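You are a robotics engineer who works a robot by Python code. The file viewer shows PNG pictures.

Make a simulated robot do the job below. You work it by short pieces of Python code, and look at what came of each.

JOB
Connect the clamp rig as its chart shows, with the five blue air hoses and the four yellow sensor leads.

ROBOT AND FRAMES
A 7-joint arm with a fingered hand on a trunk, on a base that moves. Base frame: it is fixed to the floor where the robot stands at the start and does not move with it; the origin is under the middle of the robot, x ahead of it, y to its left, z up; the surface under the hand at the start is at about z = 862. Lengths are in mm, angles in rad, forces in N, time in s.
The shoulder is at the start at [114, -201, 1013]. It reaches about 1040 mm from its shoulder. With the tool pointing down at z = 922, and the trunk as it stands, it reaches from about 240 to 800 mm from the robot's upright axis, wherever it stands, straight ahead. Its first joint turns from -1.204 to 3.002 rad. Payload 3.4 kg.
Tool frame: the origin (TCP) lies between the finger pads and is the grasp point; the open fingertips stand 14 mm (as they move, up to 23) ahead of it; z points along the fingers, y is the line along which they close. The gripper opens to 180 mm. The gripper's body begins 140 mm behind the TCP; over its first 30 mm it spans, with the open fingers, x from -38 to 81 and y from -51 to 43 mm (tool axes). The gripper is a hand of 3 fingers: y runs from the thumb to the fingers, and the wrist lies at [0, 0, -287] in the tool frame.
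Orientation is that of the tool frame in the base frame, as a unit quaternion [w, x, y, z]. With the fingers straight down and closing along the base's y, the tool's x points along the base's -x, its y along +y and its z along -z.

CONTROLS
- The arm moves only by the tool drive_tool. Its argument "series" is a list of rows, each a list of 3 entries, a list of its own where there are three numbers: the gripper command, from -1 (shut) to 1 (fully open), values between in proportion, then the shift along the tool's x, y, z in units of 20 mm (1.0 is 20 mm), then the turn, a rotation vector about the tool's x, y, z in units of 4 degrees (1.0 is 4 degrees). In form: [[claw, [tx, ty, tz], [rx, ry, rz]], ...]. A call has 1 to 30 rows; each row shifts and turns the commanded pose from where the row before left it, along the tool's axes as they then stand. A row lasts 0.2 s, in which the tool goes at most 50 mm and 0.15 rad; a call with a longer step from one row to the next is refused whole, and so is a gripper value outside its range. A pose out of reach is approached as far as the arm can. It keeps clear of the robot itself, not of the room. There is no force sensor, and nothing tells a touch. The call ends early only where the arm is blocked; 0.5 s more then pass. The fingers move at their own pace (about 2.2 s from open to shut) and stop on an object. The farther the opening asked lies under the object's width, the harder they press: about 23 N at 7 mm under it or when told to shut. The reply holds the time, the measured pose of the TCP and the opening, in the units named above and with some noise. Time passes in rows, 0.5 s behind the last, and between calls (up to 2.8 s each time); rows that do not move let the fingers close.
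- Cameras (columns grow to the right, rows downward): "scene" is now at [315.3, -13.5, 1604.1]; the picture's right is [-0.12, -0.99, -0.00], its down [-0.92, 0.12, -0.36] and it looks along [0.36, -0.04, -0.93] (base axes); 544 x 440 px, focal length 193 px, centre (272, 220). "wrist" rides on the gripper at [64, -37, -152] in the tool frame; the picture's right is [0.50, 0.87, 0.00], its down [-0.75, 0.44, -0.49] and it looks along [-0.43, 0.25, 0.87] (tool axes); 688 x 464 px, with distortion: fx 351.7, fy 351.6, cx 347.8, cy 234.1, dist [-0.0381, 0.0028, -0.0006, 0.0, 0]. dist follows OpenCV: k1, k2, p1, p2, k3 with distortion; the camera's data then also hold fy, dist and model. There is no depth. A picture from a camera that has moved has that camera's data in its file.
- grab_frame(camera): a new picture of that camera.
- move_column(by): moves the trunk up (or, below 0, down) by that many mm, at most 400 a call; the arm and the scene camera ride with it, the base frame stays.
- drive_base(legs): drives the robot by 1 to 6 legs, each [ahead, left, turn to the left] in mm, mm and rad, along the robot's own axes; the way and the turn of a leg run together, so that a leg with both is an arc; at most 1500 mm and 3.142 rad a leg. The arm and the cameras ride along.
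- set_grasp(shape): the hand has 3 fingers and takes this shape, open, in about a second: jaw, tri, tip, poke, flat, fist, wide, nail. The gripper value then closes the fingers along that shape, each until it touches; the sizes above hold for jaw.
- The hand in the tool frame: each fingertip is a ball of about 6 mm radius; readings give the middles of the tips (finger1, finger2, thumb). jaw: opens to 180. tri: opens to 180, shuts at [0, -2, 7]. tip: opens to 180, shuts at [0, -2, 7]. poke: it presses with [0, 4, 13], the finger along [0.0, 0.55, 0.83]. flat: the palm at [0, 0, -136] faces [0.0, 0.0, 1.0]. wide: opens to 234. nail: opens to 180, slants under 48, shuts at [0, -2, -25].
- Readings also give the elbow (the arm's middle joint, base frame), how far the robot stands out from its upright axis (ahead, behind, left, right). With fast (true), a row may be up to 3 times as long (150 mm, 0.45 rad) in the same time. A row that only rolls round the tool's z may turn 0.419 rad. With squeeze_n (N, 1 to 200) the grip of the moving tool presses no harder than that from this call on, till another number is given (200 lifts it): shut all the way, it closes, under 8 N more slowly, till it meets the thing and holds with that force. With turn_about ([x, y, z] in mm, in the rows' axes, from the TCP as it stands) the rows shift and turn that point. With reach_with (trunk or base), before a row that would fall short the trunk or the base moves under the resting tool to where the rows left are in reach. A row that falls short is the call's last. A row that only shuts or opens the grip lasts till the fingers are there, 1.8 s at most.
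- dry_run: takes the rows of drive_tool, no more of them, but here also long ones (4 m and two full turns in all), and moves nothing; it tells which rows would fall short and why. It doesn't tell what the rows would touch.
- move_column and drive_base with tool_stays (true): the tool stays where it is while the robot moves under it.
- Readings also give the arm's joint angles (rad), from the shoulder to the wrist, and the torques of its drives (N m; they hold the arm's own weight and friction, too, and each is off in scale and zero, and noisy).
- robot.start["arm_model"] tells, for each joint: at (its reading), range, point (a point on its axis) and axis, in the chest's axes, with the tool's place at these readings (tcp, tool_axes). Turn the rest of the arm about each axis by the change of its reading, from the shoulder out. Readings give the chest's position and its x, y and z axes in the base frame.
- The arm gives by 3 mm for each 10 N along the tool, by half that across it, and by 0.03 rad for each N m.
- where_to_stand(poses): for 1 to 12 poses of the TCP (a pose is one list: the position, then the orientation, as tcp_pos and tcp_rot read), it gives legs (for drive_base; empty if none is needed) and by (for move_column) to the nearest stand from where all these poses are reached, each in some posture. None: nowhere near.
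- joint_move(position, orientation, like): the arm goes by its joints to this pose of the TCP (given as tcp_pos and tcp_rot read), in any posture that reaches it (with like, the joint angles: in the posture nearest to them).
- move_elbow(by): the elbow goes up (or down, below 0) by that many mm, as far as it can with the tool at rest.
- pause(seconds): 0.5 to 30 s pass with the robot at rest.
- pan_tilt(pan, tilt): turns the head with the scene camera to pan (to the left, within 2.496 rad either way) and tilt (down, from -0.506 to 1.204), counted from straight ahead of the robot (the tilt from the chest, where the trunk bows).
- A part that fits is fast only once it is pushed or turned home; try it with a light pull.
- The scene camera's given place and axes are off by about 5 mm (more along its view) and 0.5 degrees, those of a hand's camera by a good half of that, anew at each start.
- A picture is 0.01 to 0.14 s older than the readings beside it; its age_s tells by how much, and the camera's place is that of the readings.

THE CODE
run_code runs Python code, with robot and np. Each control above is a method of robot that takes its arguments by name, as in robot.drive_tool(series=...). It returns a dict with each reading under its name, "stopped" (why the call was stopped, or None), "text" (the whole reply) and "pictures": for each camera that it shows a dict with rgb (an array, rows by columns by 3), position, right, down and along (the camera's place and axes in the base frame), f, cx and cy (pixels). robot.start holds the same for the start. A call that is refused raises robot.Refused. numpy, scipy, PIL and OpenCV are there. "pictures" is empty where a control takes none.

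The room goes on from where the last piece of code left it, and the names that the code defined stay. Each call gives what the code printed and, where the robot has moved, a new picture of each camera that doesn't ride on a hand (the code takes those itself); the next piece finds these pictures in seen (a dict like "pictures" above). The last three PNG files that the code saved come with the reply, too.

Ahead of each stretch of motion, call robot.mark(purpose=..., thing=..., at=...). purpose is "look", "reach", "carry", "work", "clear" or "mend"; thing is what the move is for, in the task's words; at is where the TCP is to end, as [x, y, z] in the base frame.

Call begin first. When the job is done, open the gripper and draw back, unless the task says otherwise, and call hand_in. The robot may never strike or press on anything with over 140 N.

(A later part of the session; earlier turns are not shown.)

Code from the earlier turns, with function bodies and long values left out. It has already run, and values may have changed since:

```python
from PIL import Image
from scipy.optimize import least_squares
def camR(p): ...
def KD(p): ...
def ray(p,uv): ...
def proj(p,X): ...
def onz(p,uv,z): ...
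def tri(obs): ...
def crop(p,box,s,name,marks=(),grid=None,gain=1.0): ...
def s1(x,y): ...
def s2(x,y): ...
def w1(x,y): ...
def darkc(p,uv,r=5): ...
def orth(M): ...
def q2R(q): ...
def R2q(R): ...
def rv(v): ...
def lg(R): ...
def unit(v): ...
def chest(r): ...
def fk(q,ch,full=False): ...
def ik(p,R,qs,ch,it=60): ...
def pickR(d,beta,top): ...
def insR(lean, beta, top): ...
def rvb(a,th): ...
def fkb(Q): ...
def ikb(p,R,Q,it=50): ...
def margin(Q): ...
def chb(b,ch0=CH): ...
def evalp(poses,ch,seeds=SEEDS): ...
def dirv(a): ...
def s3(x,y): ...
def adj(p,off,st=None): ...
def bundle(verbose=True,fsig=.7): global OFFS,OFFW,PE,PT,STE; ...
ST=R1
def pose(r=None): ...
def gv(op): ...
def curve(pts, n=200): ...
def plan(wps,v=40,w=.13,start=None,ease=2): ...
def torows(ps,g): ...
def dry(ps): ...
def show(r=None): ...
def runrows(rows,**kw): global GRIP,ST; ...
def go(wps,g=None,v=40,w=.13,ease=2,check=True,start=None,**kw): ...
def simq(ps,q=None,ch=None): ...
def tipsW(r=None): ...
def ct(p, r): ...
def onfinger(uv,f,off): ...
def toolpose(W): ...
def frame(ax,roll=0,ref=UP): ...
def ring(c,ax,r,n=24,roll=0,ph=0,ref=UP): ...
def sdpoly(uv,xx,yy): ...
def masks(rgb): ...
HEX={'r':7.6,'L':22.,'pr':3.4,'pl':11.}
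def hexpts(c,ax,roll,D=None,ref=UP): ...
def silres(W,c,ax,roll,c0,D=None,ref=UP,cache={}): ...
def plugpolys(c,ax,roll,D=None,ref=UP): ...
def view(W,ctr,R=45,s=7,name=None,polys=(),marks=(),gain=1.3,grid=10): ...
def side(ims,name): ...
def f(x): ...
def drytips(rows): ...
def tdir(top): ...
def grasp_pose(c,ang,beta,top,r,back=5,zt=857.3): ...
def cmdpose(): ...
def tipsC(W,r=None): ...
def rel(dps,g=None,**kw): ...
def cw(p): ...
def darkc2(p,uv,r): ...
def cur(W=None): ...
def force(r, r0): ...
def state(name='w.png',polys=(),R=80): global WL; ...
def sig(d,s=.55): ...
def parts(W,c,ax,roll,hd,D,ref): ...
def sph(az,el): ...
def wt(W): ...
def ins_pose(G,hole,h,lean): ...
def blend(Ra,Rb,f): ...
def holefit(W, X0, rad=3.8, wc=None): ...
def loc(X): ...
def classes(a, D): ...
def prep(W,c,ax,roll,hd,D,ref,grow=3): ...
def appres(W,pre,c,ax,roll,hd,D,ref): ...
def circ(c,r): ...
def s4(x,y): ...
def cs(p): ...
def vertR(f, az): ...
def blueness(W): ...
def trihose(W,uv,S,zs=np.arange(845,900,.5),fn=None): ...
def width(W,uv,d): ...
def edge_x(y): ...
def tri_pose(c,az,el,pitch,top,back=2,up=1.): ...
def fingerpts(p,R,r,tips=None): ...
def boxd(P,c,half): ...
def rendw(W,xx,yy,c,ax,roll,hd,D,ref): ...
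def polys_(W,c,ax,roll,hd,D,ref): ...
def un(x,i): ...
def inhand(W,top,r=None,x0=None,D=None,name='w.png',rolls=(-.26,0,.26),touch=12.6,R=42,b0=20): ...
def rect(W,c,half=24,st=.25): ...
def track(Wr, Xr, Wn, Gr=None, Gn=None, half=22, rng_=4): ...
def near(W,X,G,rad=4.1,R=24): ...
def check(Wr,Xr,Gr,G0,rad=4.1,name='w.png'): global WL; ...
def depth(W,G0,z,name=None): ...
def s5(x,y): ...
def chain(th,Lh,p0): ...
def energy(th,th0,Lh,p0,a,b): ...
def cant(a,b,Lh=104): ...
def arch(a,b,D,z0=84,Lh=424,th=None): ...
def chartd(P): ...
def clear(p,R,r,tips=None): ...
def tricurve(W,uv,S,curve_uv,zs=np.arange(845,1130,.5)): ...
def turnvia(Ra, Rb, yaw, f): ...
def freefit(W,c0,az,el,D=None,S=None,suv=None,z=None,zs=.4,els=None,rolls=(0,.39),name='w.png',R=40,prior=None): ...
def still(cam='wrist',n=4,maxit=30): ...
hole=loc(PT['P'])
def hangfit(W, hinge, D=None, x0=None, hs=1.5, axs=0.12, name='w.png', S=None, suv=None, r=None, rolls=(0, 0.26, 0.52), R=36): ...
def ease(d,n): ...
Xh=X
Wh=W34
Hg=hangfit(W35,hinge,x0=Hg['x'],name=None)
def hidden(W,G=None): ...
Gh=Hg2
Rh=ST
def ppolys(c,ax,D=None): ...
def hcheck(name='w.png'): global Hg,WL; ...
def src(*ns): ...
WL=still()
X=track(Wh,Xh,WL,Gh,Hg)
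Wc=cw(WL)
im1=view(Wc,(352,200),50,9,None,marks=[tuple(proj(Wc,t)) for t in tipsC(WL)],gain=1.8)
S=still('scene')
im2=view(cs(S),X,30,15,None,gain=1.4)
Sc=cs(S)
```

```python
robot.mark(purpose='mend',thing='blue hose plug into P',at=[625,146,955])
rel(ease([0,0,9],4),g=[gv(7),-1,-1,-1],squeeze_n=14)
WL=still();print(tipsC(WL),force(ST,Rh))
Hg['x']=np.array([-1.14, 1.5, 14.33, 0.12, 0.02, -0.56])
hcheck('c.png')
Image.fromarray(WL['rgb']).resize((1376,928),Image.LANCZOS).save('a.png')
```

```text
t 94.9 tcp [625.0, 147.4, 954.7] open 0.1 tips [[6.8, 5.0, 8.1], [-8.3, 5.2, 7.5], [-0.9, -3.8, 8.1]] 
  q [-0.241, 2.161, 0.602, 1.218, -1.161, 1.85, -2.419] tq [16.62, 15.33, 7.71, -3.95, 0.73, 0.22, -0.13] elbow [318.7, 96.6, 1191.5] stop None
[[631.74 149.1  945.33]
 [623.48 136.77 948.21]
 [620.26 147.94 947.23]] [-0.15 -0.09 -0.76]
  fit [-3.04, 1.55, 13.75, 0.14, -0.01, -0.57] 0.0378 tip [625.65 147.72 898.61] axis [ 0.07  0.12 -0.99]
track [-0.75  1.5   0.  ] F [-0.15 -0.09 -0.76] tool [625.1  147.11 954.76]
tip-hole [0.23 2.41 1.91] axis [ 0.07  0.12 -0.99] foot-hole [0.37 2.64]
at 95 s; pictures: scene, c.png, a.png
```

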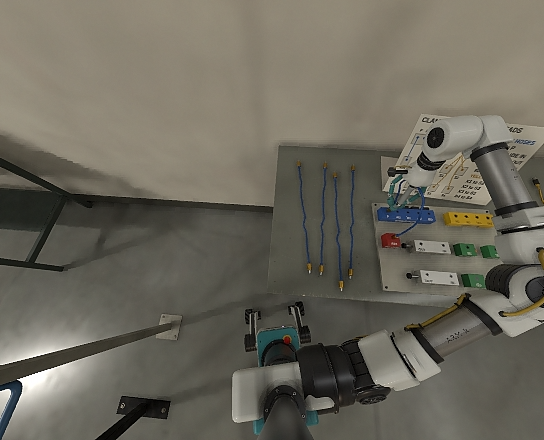

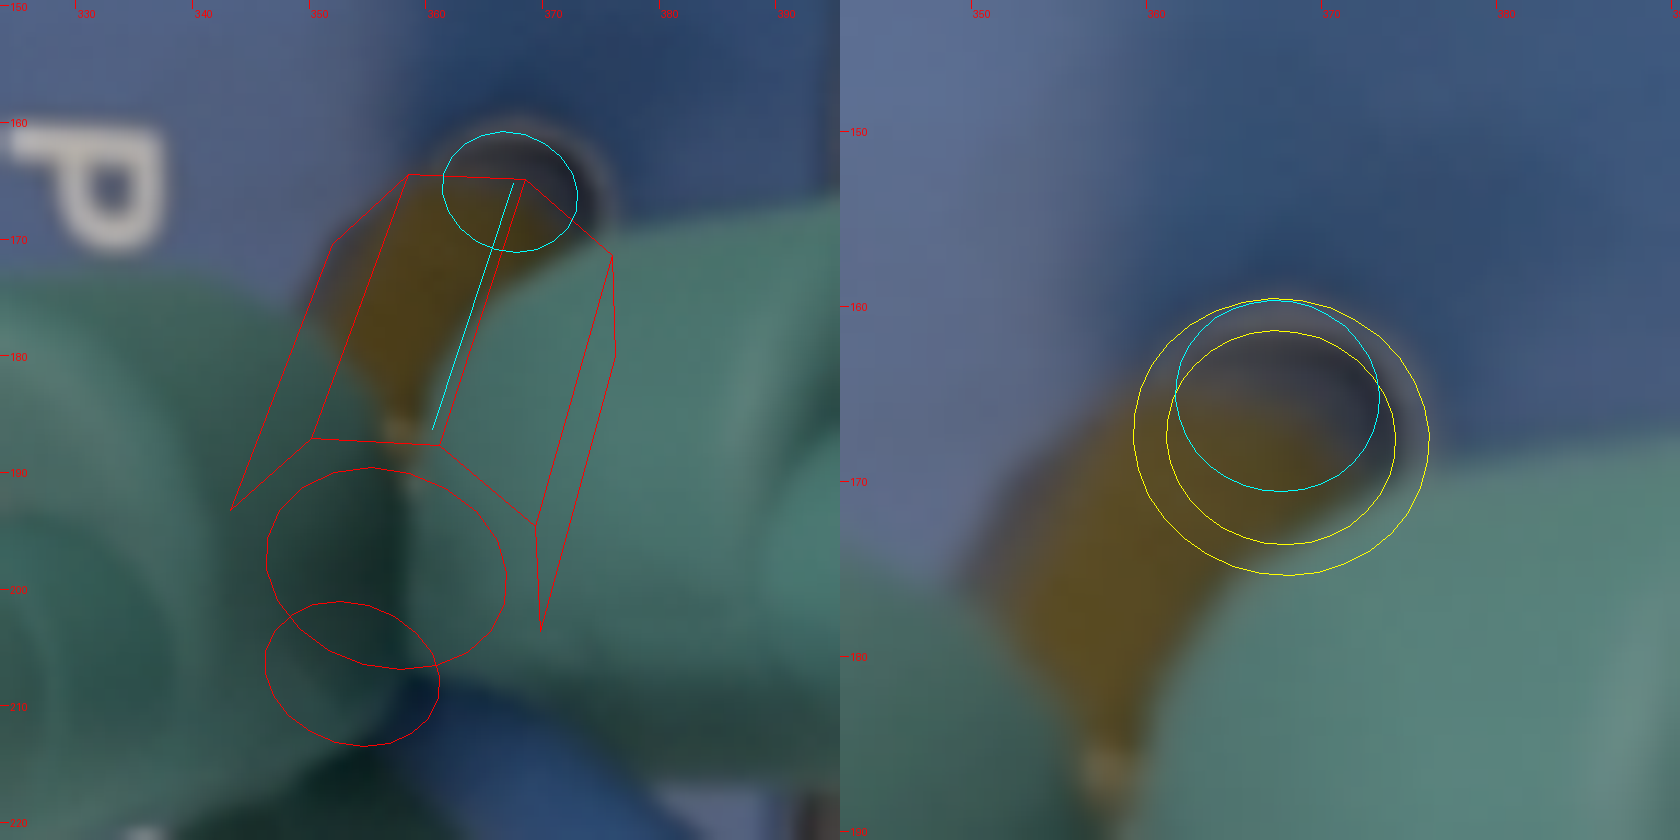

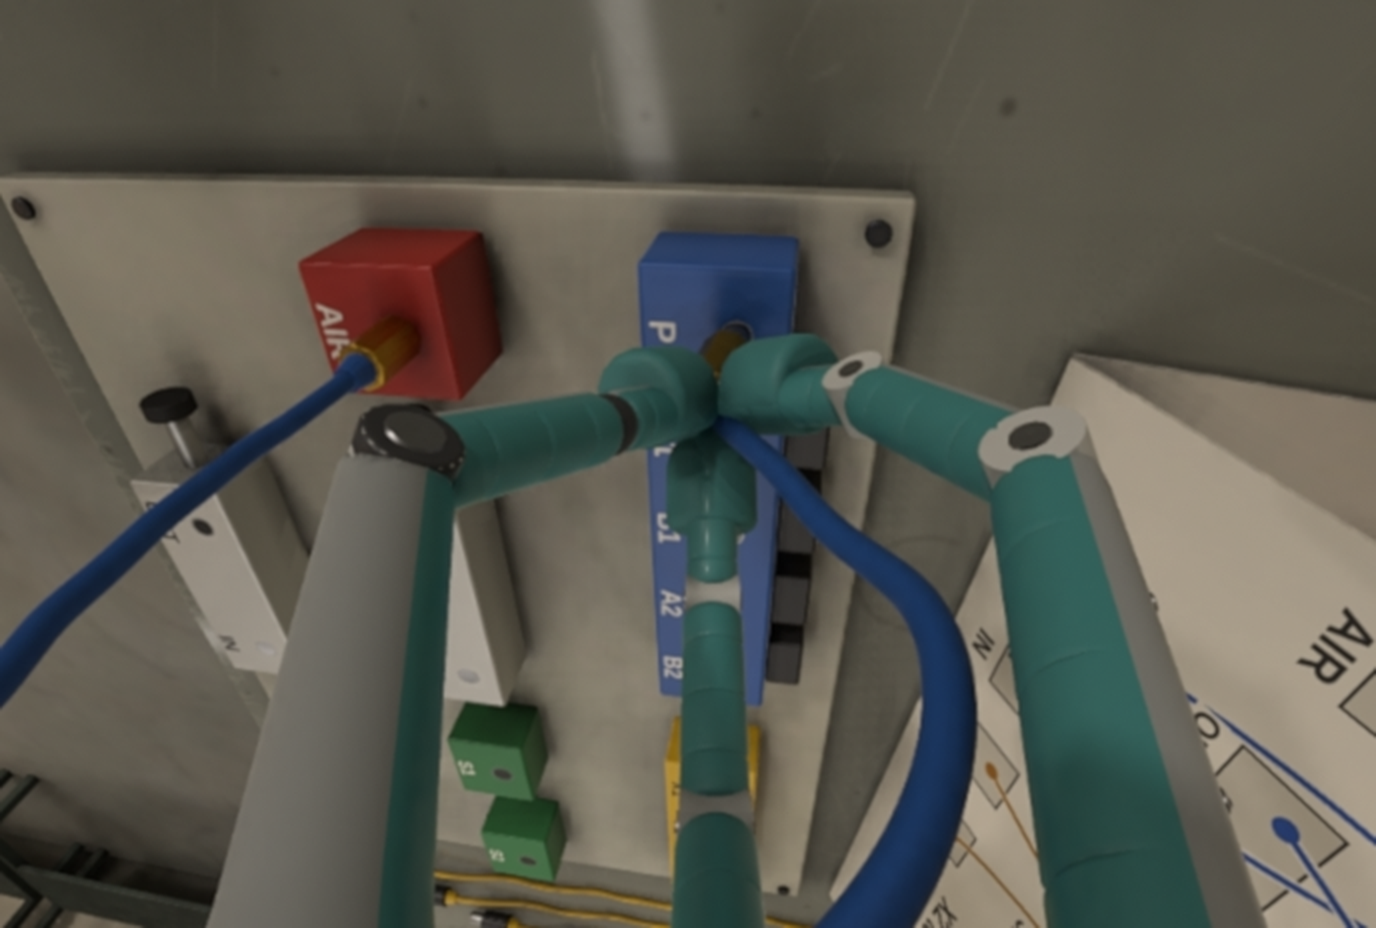

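```python
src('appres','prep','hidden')
def sockfit(W,X,x0,D=None,name='w.png',rolls=(0,.26,.52),R=30,pr=None):
    D=D or HEX;Wc=cw(W);ref=np.array([1.,0,0])
    def un(x):
        ax=unit([x[1],x[2],-1]);tip=np.array(X)+[x[4],x[5],0]+ax*x[0]-np.array([ax[0],ax[1],0])*x[0]/2
        return tip-ax*(D['L']/2+D['pl']),ax,x[3],-ax,D,ref
    def f(x,pre):
        e=appres(Wc,pre,*un(x));e=e/np.sqrt(1+(e/1.2)**2)**.5;return np.r_[e,x[4:6]/.3*2.5,x[1:3]*3]
    best=None
    for ro in (rolls if D['n']<=8 else (0,)):
        x=np.r_[x0[:3],ro,0,0]
        for k in range(3):
            pre=prep(Wc,*un(x));sol=least_squares(f,x,args=(pre,),x_scale=[1,.05,.05,.1,1,1],max_nfev=12);x=sol.x
        sc=sol.cost/len(sol.fun);c,ax=un(x)[:2];print('  fit',x.round(2).tolist(),round(sc,4),'hinge',c-ax*(D['L']/2+D['bl']))
        if best is None or sc<best[0]: best=(sc,x)
    x=best[1];c,ax=un(x)[:2];im=view(Wc,c,R,420/R,name,polys=polys_(Wc,*un(x)))
    return dict(x=x,c=c,ax=ax,im=im,hinge=c-ax*(D['L']/2+D['bl']))
X=track(Wh,Xh,WL,Gh,Hg)
K=sockfit(WL,X,[3,.07,.12])
```

```text
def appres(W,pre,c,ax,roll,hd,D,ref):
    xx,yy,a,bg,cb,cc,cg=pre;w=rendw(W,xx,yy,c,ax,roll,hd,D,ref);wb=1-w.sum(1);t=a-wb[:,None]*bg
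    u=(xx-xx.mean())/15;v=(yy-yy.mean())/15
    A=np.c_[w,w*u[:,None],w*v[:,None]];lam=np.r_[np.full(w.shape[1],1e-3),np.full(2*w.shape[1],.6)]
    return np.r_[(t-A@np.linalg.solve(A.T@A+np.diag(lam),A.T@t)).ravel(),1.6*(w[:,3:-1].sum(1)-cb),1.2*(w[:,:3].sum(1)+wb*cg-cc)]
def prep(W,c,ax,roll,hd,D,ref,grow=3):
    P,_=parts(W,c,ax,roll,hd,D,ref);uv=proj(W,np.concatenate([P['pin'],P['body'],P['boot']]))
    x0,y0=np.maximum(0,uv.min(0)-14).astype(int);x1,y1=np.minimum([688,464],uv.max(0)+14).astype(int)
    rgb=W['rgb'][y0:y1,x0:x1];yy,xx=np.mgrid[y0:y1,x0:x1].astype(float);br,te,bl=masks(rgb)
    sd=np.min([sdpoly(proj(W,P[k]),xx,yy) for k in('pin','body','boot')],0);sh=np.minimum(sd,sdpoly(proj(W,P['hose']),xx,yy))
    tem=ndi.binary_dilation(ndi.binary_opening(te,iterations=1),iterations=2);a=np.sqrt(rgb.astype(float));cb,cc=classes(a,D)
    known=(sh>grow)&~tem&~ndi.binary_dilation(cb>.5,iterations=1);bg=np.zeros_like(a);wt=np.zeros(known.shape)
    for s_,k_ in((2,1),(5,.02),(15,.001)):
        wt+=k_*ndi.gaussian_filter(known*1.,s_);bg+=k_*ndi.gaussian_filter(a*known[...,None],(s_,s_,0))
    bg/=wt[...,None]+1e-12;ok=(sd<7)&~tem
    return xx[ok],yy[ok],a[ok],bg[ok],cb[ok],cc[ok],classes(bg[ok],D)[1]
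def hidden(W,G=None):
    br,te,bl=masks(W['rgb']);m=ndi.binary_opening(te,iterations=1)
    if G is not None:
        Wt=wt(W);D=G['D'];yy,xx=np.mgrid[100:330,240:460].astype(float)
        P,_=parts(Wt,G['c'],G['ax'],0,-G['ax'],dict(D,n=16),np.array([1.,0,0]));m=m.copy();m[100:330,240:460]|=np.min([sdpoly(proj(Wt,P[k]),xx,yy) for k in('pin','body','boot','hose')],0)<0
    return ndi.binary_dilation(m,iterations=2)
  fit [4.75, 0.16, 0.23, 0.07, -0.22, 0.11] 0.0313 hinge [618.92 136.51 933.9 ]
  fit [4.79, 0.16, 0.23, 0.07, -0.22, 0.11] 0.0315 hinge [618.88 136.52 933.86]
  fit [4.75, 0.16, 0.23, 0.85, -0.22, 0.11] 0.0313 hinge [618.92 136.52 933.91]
at 95 s; pictures: w.png
```

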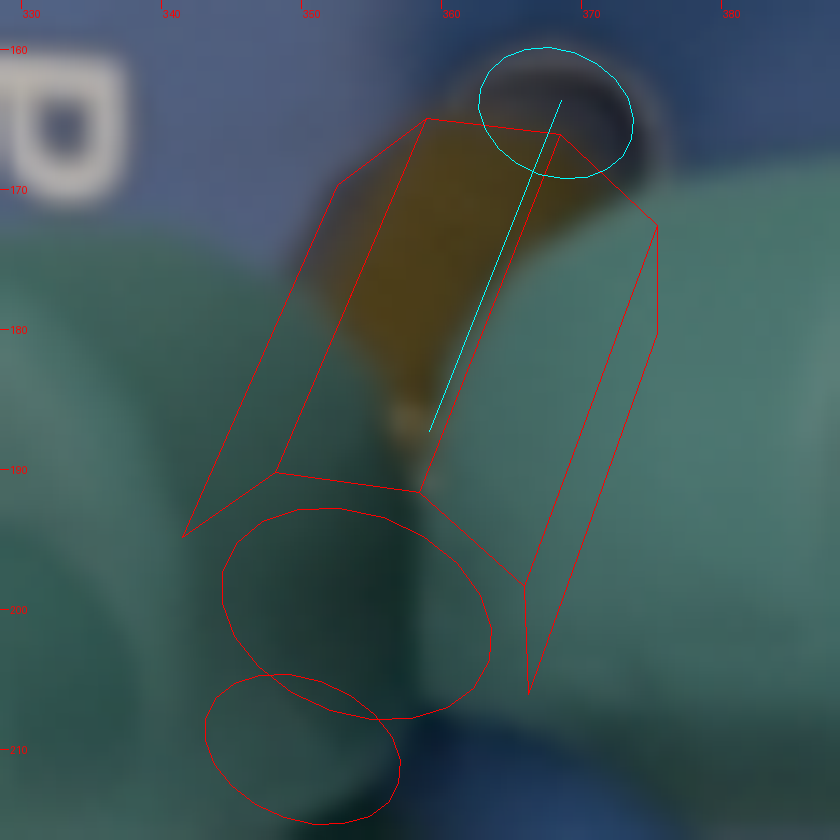

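```python
robot.mark(purpose='work',thing='blue hose plug into P',at=[629,152,951])
rel([[1.5,1.7,0],[2,2.2,-1],[1,1.1,-2],[0,0,-1]])
WL=still();print(tipsC(WL),force(ST,Rh))
X=track(Wh,Xh,WL,Gh,Hg);K=sockfit(WL,X,[4,.03,.03],rolls=(0.1,),name='c.png')
Image.fromarray(WL['rgb']).resize((1376,928),Image.LANCZOS).save('a.png')
```

```text
t 96.0 tcp [629.7, 153.6, 953.5] open 0.1 tips [[4.8, 3.9, 8.1], [-8.3, 5.2, 7.5], [-0.9, -3.8, 8.1]] 
  q [-0.257, 2.175, 0.606, 1.211, -1.148, 1.841, -2.416] tq [14.96, 13.28, 6.84, -3.99, 0.37, 0.09, -0.17] elbow [326.4, 101.4, 1190.4] stop None
[[635.43 154.37 942.77]
 [629.19 143.03 945.25]
 [625.97 154.2  944.28]] [-0.17  0.8   2.6 ]
  fit [4.86, -0.01, 0.01, 0.1, -0.12, 0.05] 0.0263 hinge [626.98 145.56 935.18]
at 96 s; pictures: scene, c.png, a.png
```

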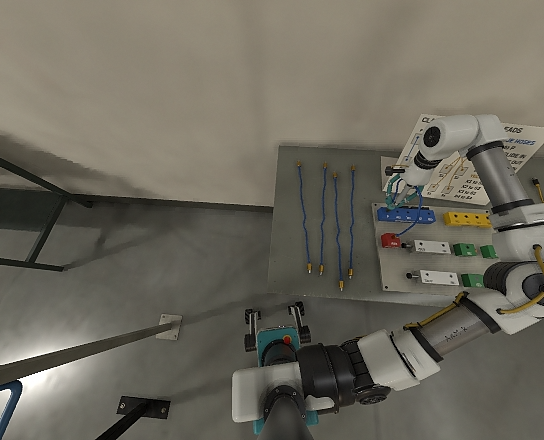

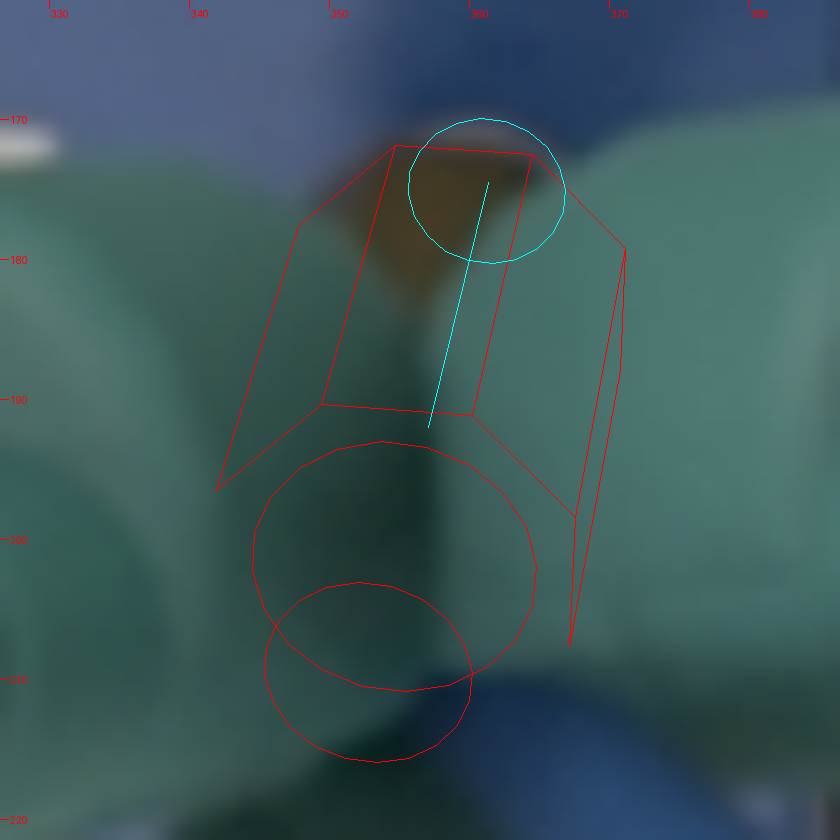

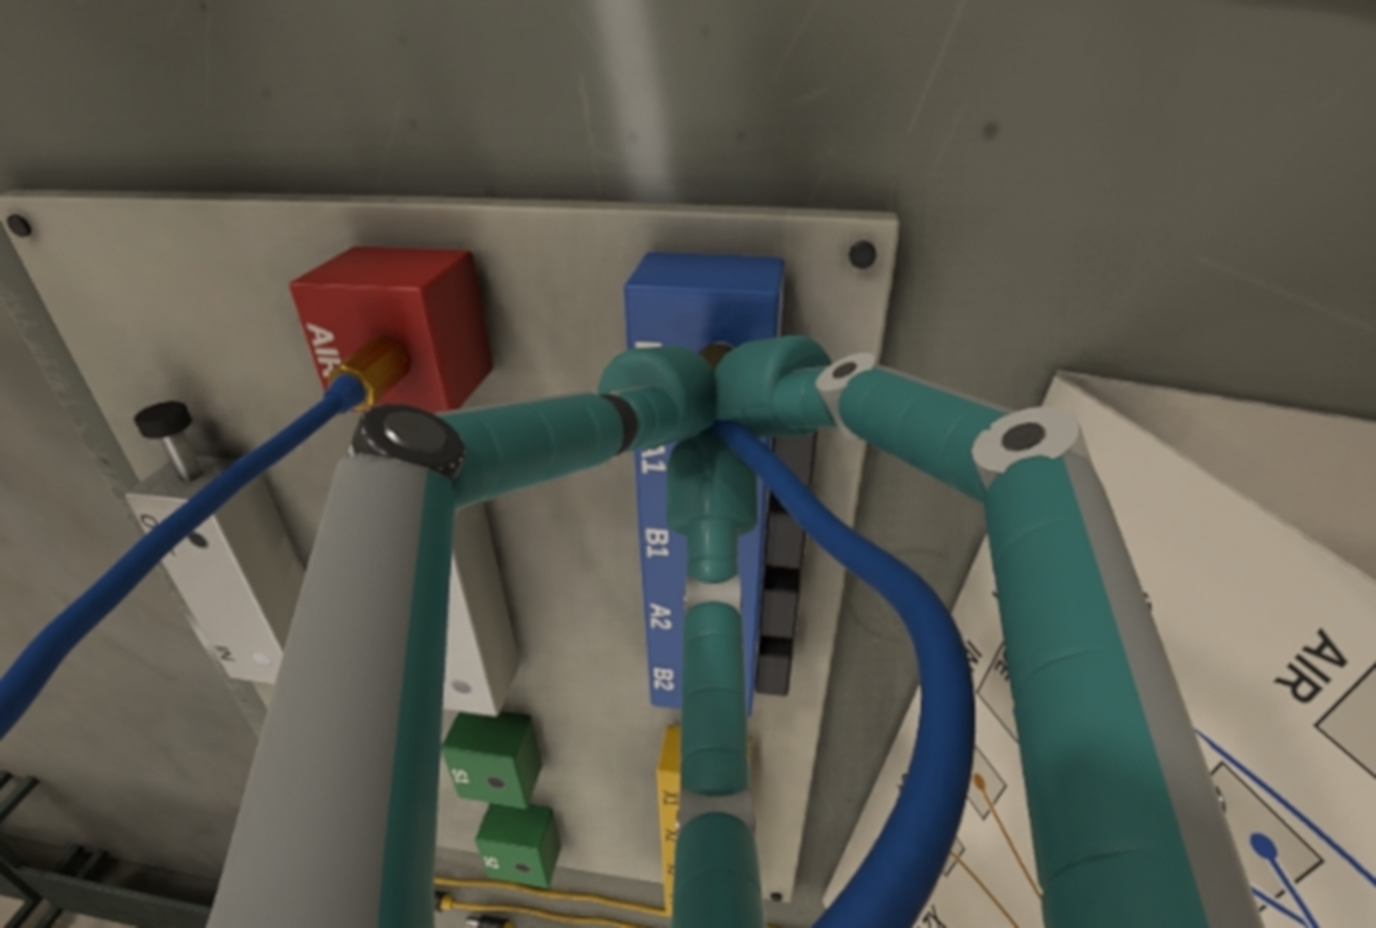

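```python
rel(ease([0,0,-5],3),squeeze_n=20)
WL=still();print(tipsC(WL),force(ST,Rh))
X=track(Wh,Xh,WL,Gh,Hg);K=sockfit(WL,X,[7,.0,.0],rolls=(0.1,),name='c.png')
Image.fromarray(WL['rgb']).resize((1376,928),Image.LANCZOS).save('a.png')
```

```text
t 97.0 tcp [628.9, 153.3, 949.9] open 0.1 tips [[4.7, 3.2, 7.2], [-8.3, 5.2, 7.5], [-0.4, -4.3, 6.8]] 
  q [-0.26, 2.171, 0.604, 1.22, -1.15, 1.833, -2.41] tq [14.82, 12.82, 5.65, -3.29, 0.3, -0.01, -0.07] elbow [324.5, 98.1, 1189.0] stop None
[[634.23 155.9  940.35]
 [628.47 144.17 941.88]
 [625.33 156.13 942.13]] [0.01 0.74 4.82]
  fit [4.04, -0.1, -0.16, -0.11, -0.04, 0.02] 0.0211 hinge [630.21 152.25 935.33]
at 97 s; pictures: scene, c.png, a.png
```

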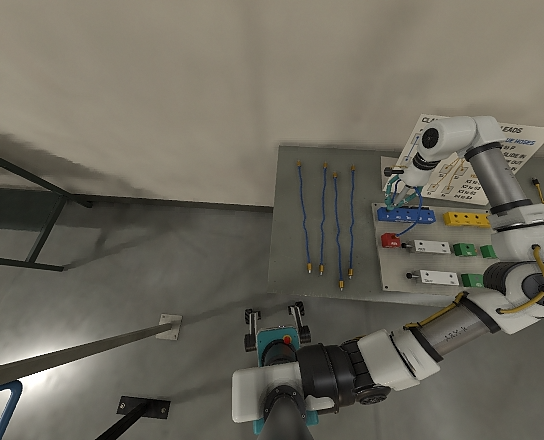

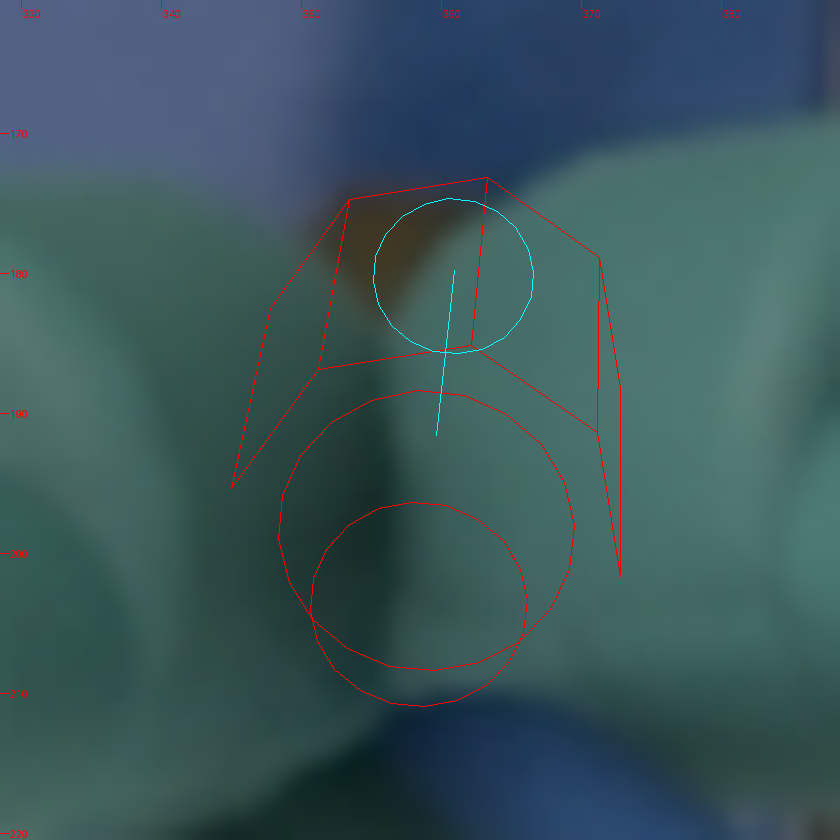

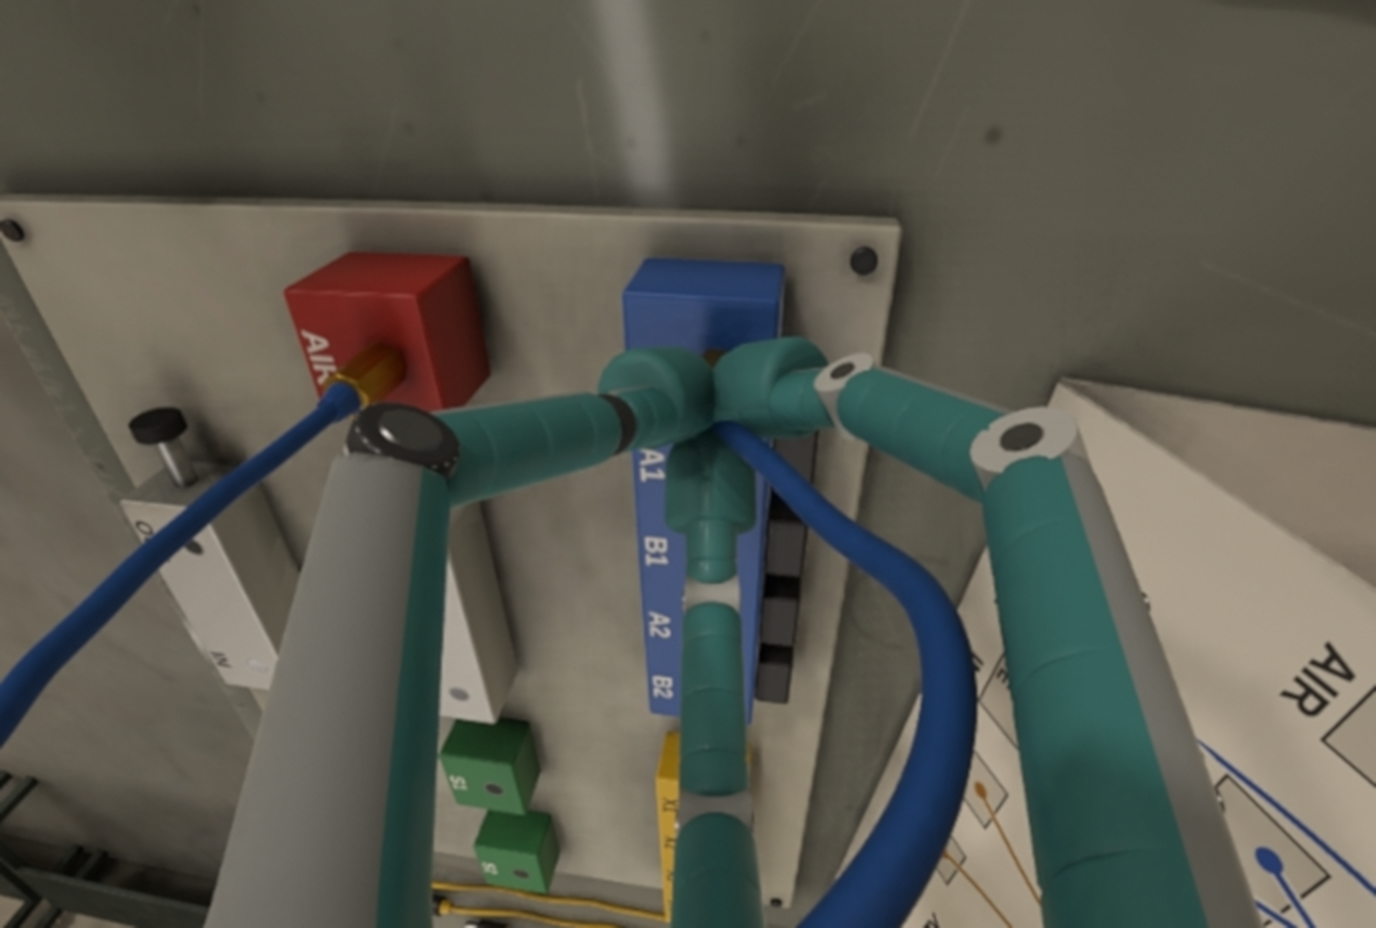

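```python
rel([[-.3,-1.5,-1],[-.4,-1.5,-2.5],[0,0,-3],[0,0,-1.5]])
WL=still();print(tipsC(WL),force(ST,Rh))
X=track(Wh,Xh,WL,Gh,Hg);K=sockfit(WL,X,[10,.0,.0],rolls=(0.1,),name='c.png')
Image.fromarray(WL['rgb']).resize((1376,928),Image.LANCZOS).save('a.png')
```

```text
t 98.0 tcp [629.5, 150.6, 944.4] open 0.1 tips [[4.7, 3.2, 7.2], [-7.7, 5.1, 5.9], [-0.4, -4.3, 6.8]] 
  q [-0.264, 2.164, 0.6, 1.22, -1.155, 1.826, -2.416] tq [10.74, 11.57, 4.34, -2.12, 0.24, -0.28, -0.11] elbow [324.3, 97.1, 1184.5] stop None
[[633.2  151.21 935.85]
 [627.94 140.16 938.89]
 [624.3  151.46 937.63]] [ 0.17 -0.42 11.97]
  fit [4.75, 0.08, -0.04, 0.17, -0.03, 0.02] 0.0166 hinge [621.97 146.21 935.15]
at 98 s; pictures: scene, c.png, a.png
```

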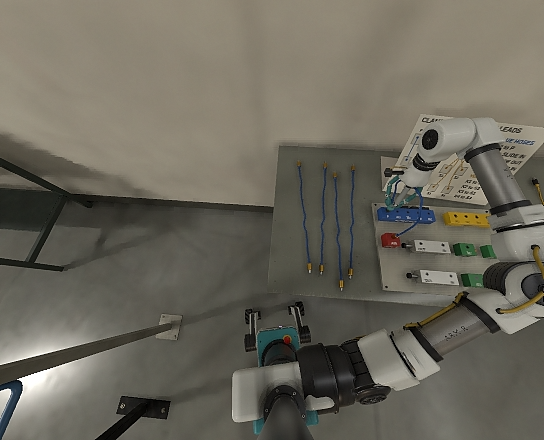

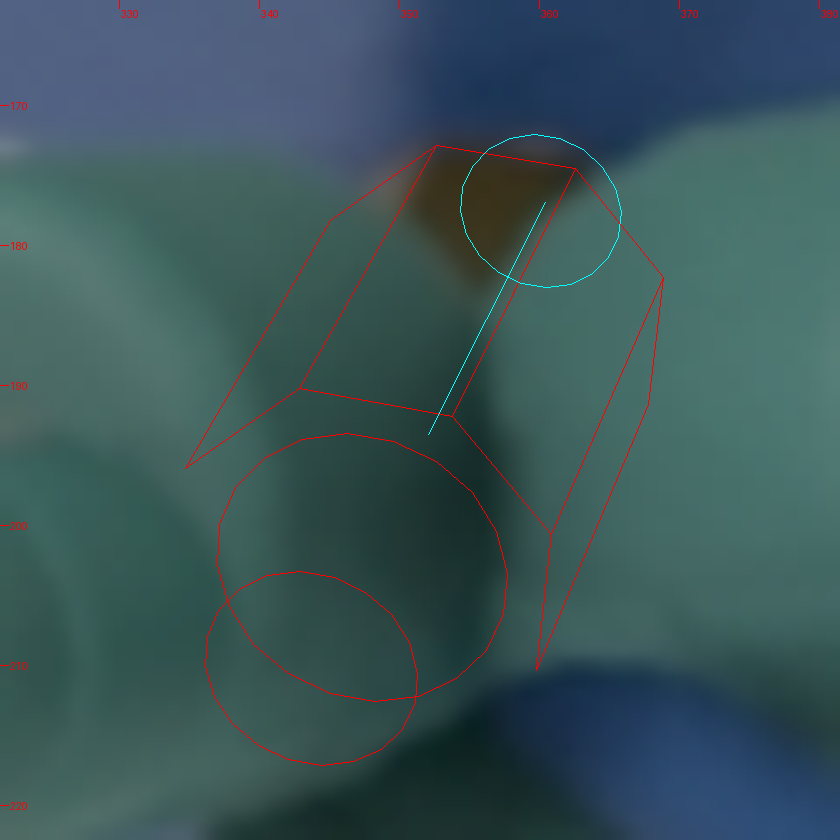

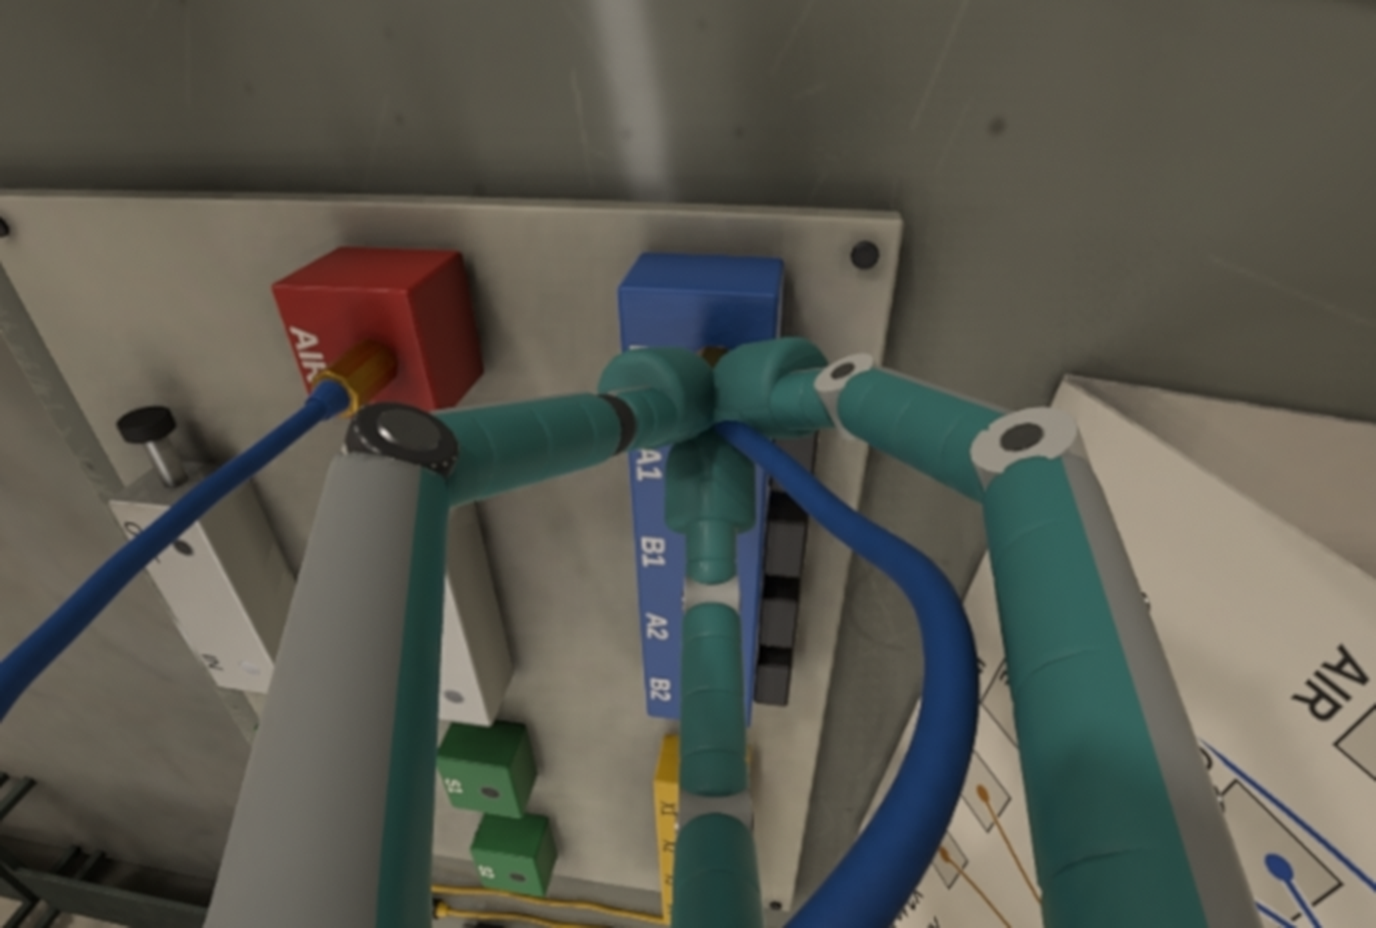

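```python
Wc=cw(WL);print(X,Xh,hole)
def outl(X,dep,ax=(0,0,-1),D=HEX,roll=.1):
    ax=unit(ax);c=np.array(X)+ax*(dep-D['pl'])
    an=roll+np.arange(9)*np.pi/4
    return c+D['r']*np.c_[np.cos(an),np.sin(an),0*an]
ims=[view(Wc,(356,178),22,18,None,polys=[(outl(X,d),c) for d,c in((4,'red'),(8,'yellow'),(12,'cyan'))],gain=1.6)]
a,_=rect(Wh,Xh,30);b,_=rect(WL,X,30)
ims+=[Image.fromarray(np.clip(a*1.5,0,255).astype(np.uint8)).resize((400,400)),Image.fromarray(np.clip(b*1.5,0,255).astype(np.uint8)).resize((400,400))]
side(ims,'a.png')
S=still('scene');view(cs(S),X,22,20,'b.png',gain=1.4)
```

```text
[625.16 144.56 896.7 ] [626.16 143.81 896.7 ] [625.32 144.26 896.7 ]
at 98 s; pictures: a.png, b.png
```

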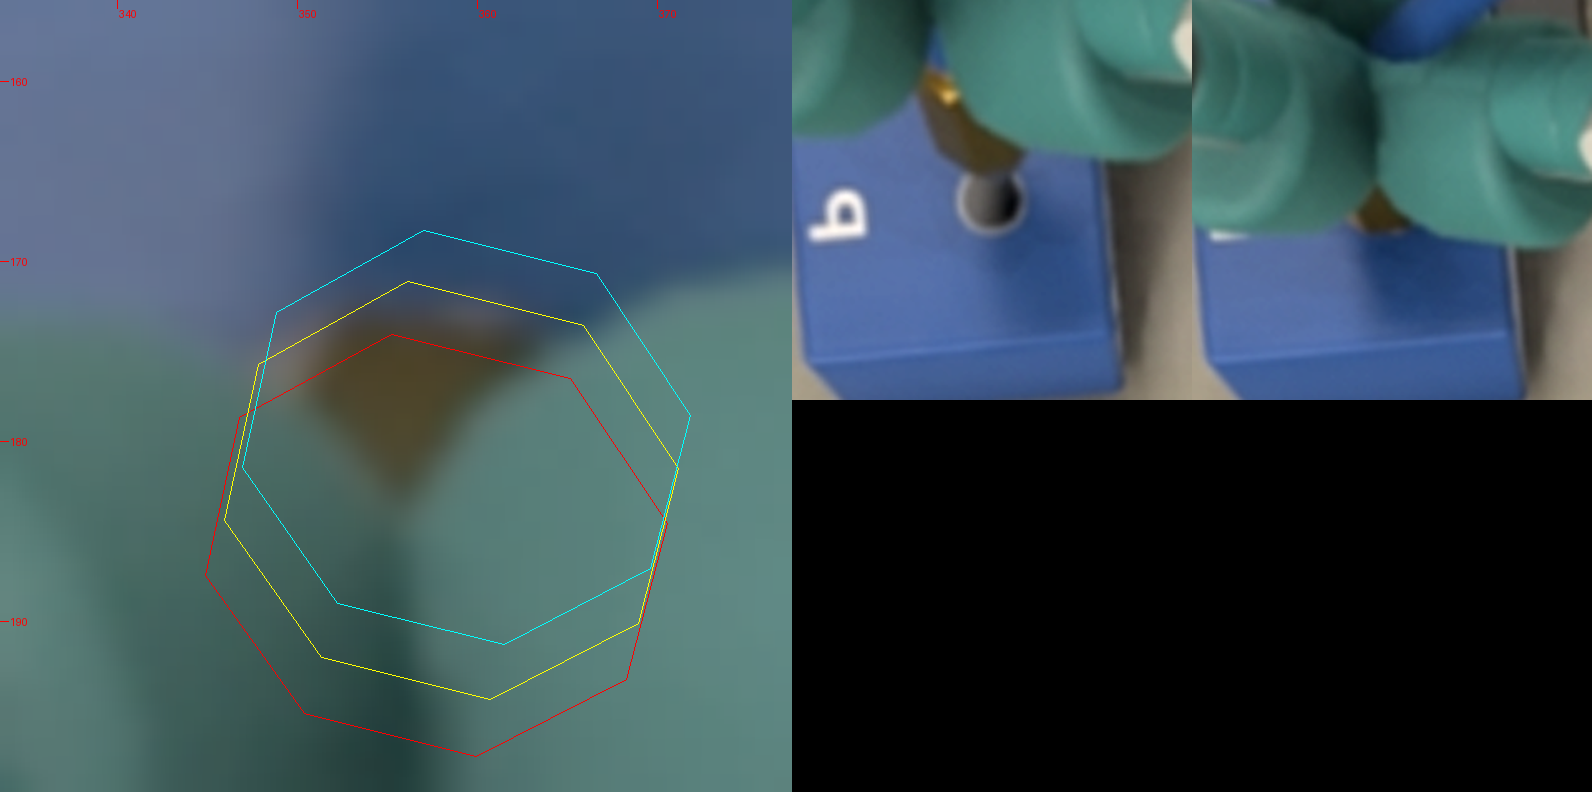

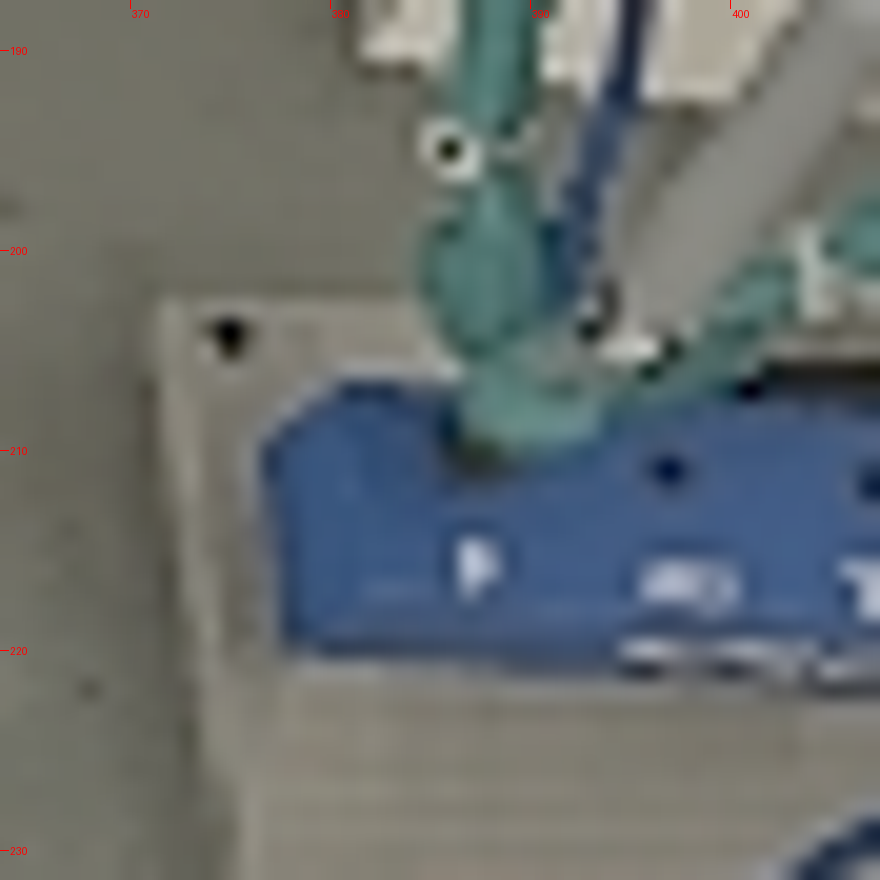

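```python
rel(ease([0,-.7,-6],3))
WL=still();print(tipsC(WL),force(ST,Rh))
X=track(Wh,Xh,WL,Gh,Hg);Wc=cw(WL);print(X)
view(Wc,(356,178),22,18,'c.png',polys=[(outl(X,d,roll=.45),c) for d,c in((4,'red'),(8,'yellow'),(12,'cyan'))],gain=1.6)
Image.fromarray(WL['rgb']).resize((1376,928),Image.LANCZOS).save('a.png')
```

```text
t 99.0 tcp [629.7, 149.5, 940.7] open 0.1 tips [[4.7, 3.2, 7.2], [-7.7, 5.1, 5.9], [-0.4, -4.3, 6.8]] 
  q [-0.267, 2.161, 0.597, 1.225, -1.157, 1.815, -2.414] tq [9.55, 10.35, 3.03, -1.68, -0.04, -0.03, -0.09] elbow [324.4, 97.8, 1186.8] stop None
[[634.36 150.38 931.16]
 [629.1  139.33 934.21]
 [625.46 150.62 932.92]] [ 1.42  0.35 14.79]
[625.91 144.06 896.7 ]
at 99 s; pictures: scene, c.png, a.png
```

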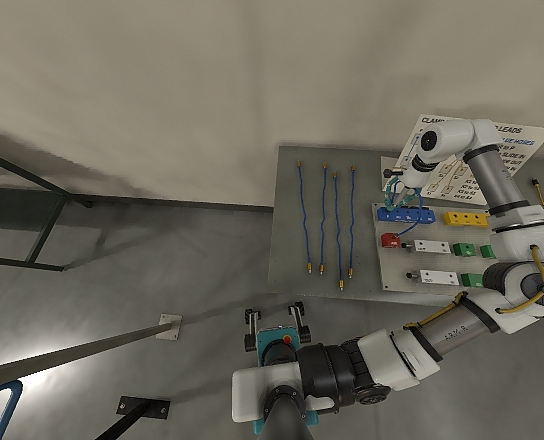

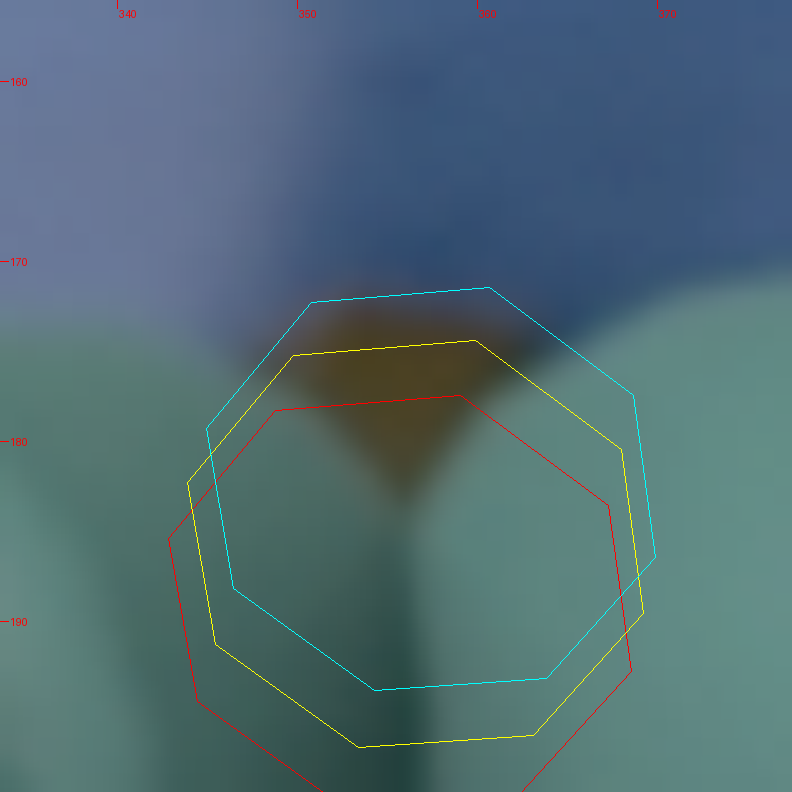

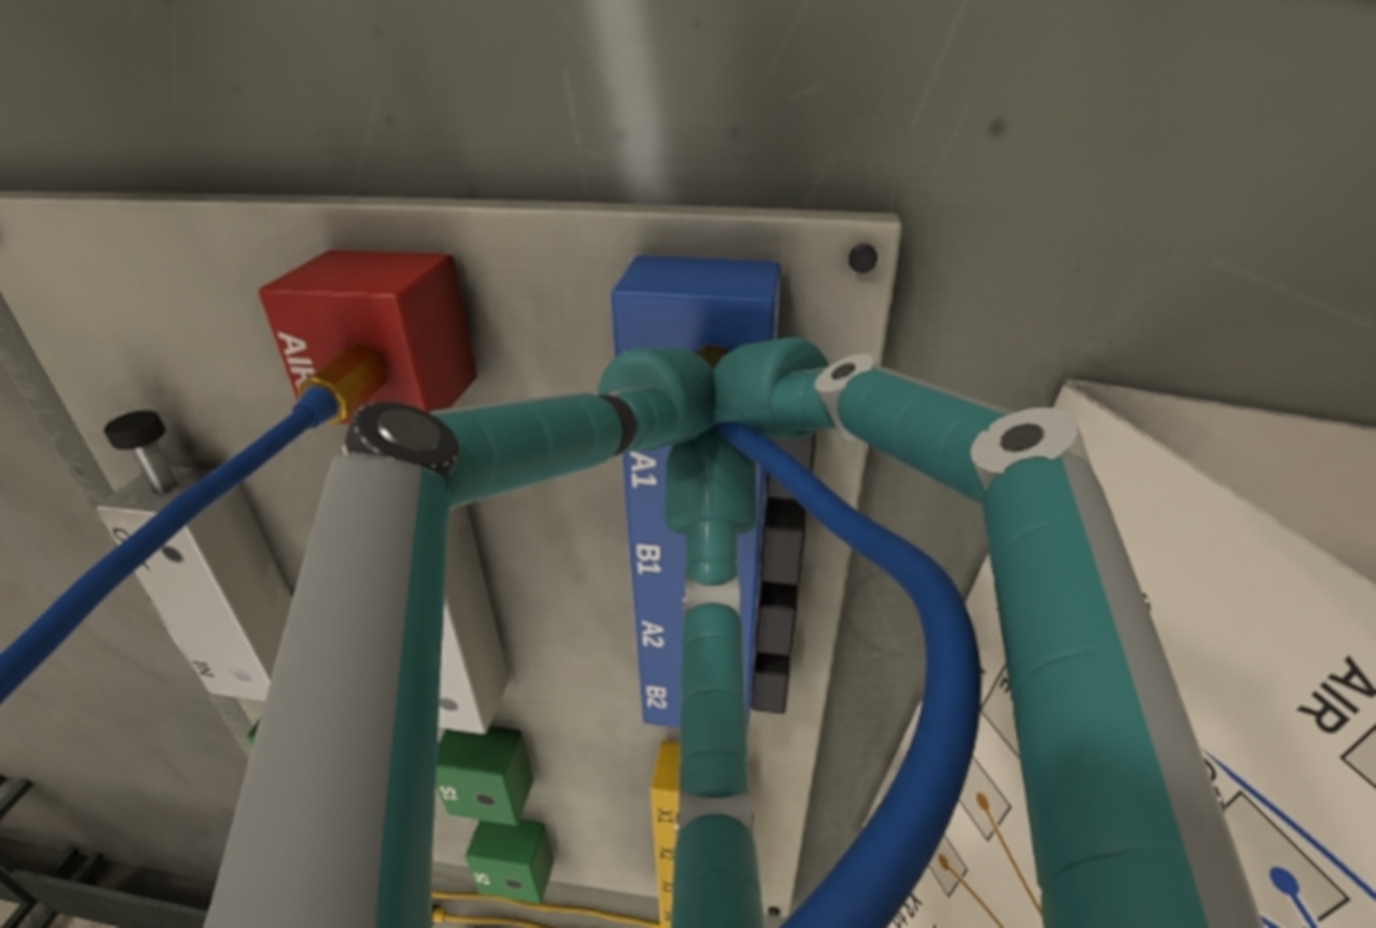

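```python
rel(ease([0,0,-2.5],2))
WL=still();print(tipsC(WL).mean(0),force(ST,Rh))
X=track(Wh,Xh,WL,Gh,Hg);Wc=cw(WL)
i1=view(Wc,(356,178),22,18,None,polys=[(outl(X,d,roll=.1),c) for d,c in((4,'red'),(8,'yellow'),(12,'cyan'))],gain=1.6)
rel(ease([0,0,10],3))
WL=still();print(tipsC(WL).mean(0),force(ST,Rh))
X=track(Wh,Xh,WL,Gh,Hg);Wc=cw(WL)
i2=view(Wc,(356,178),22,18,None,polys=[(outl(X,d,roll=.1),c) for d,c in((4,'red'),(8,'yellow'),(12,'cyan'))],gain=1.6)
side([i1,i2],'c.png')
```

```text
t 99.6 tcp [629.8, 151.2, 940.1] open 0.1 tips [[4.2, 3.5, 7.4], [-7.7, 5.1, 5.9], [-0.4, -4.3, 6.8]] 
  q [-0.269, 2.162, 0.597, 1.227, -1.157, 1.812, -2.412] tq [7.54, 10.39, 2.35, -0.78, 0.26, -0.19, -0.09] elbow [324.4, 97.8, 1186.8] stop None
[631.01 147.05 931.65] [ 1.56 -1.36 18.48]
t 100.4 tcp [629.1, 150.6, 943.2] open 0.1 tips [[5.3, 3.2, 7.0], [-7.7, 5.1, 5.9], [-0.4, -4.3, 6.8]] 
  q [-0.262, 2.164, 0.595, 1.22, -1.154, 1.82, -2.419] tq [15.38, 12.94, 6.37, -3.45, 0.28, 0.29, -0.14] elbow [322.5, 99.2, 1187.0] stop None
[630.78 147.39 935.88] [0.67 1.08 2.92]
at 100 s; pictures: scene, c.png
```

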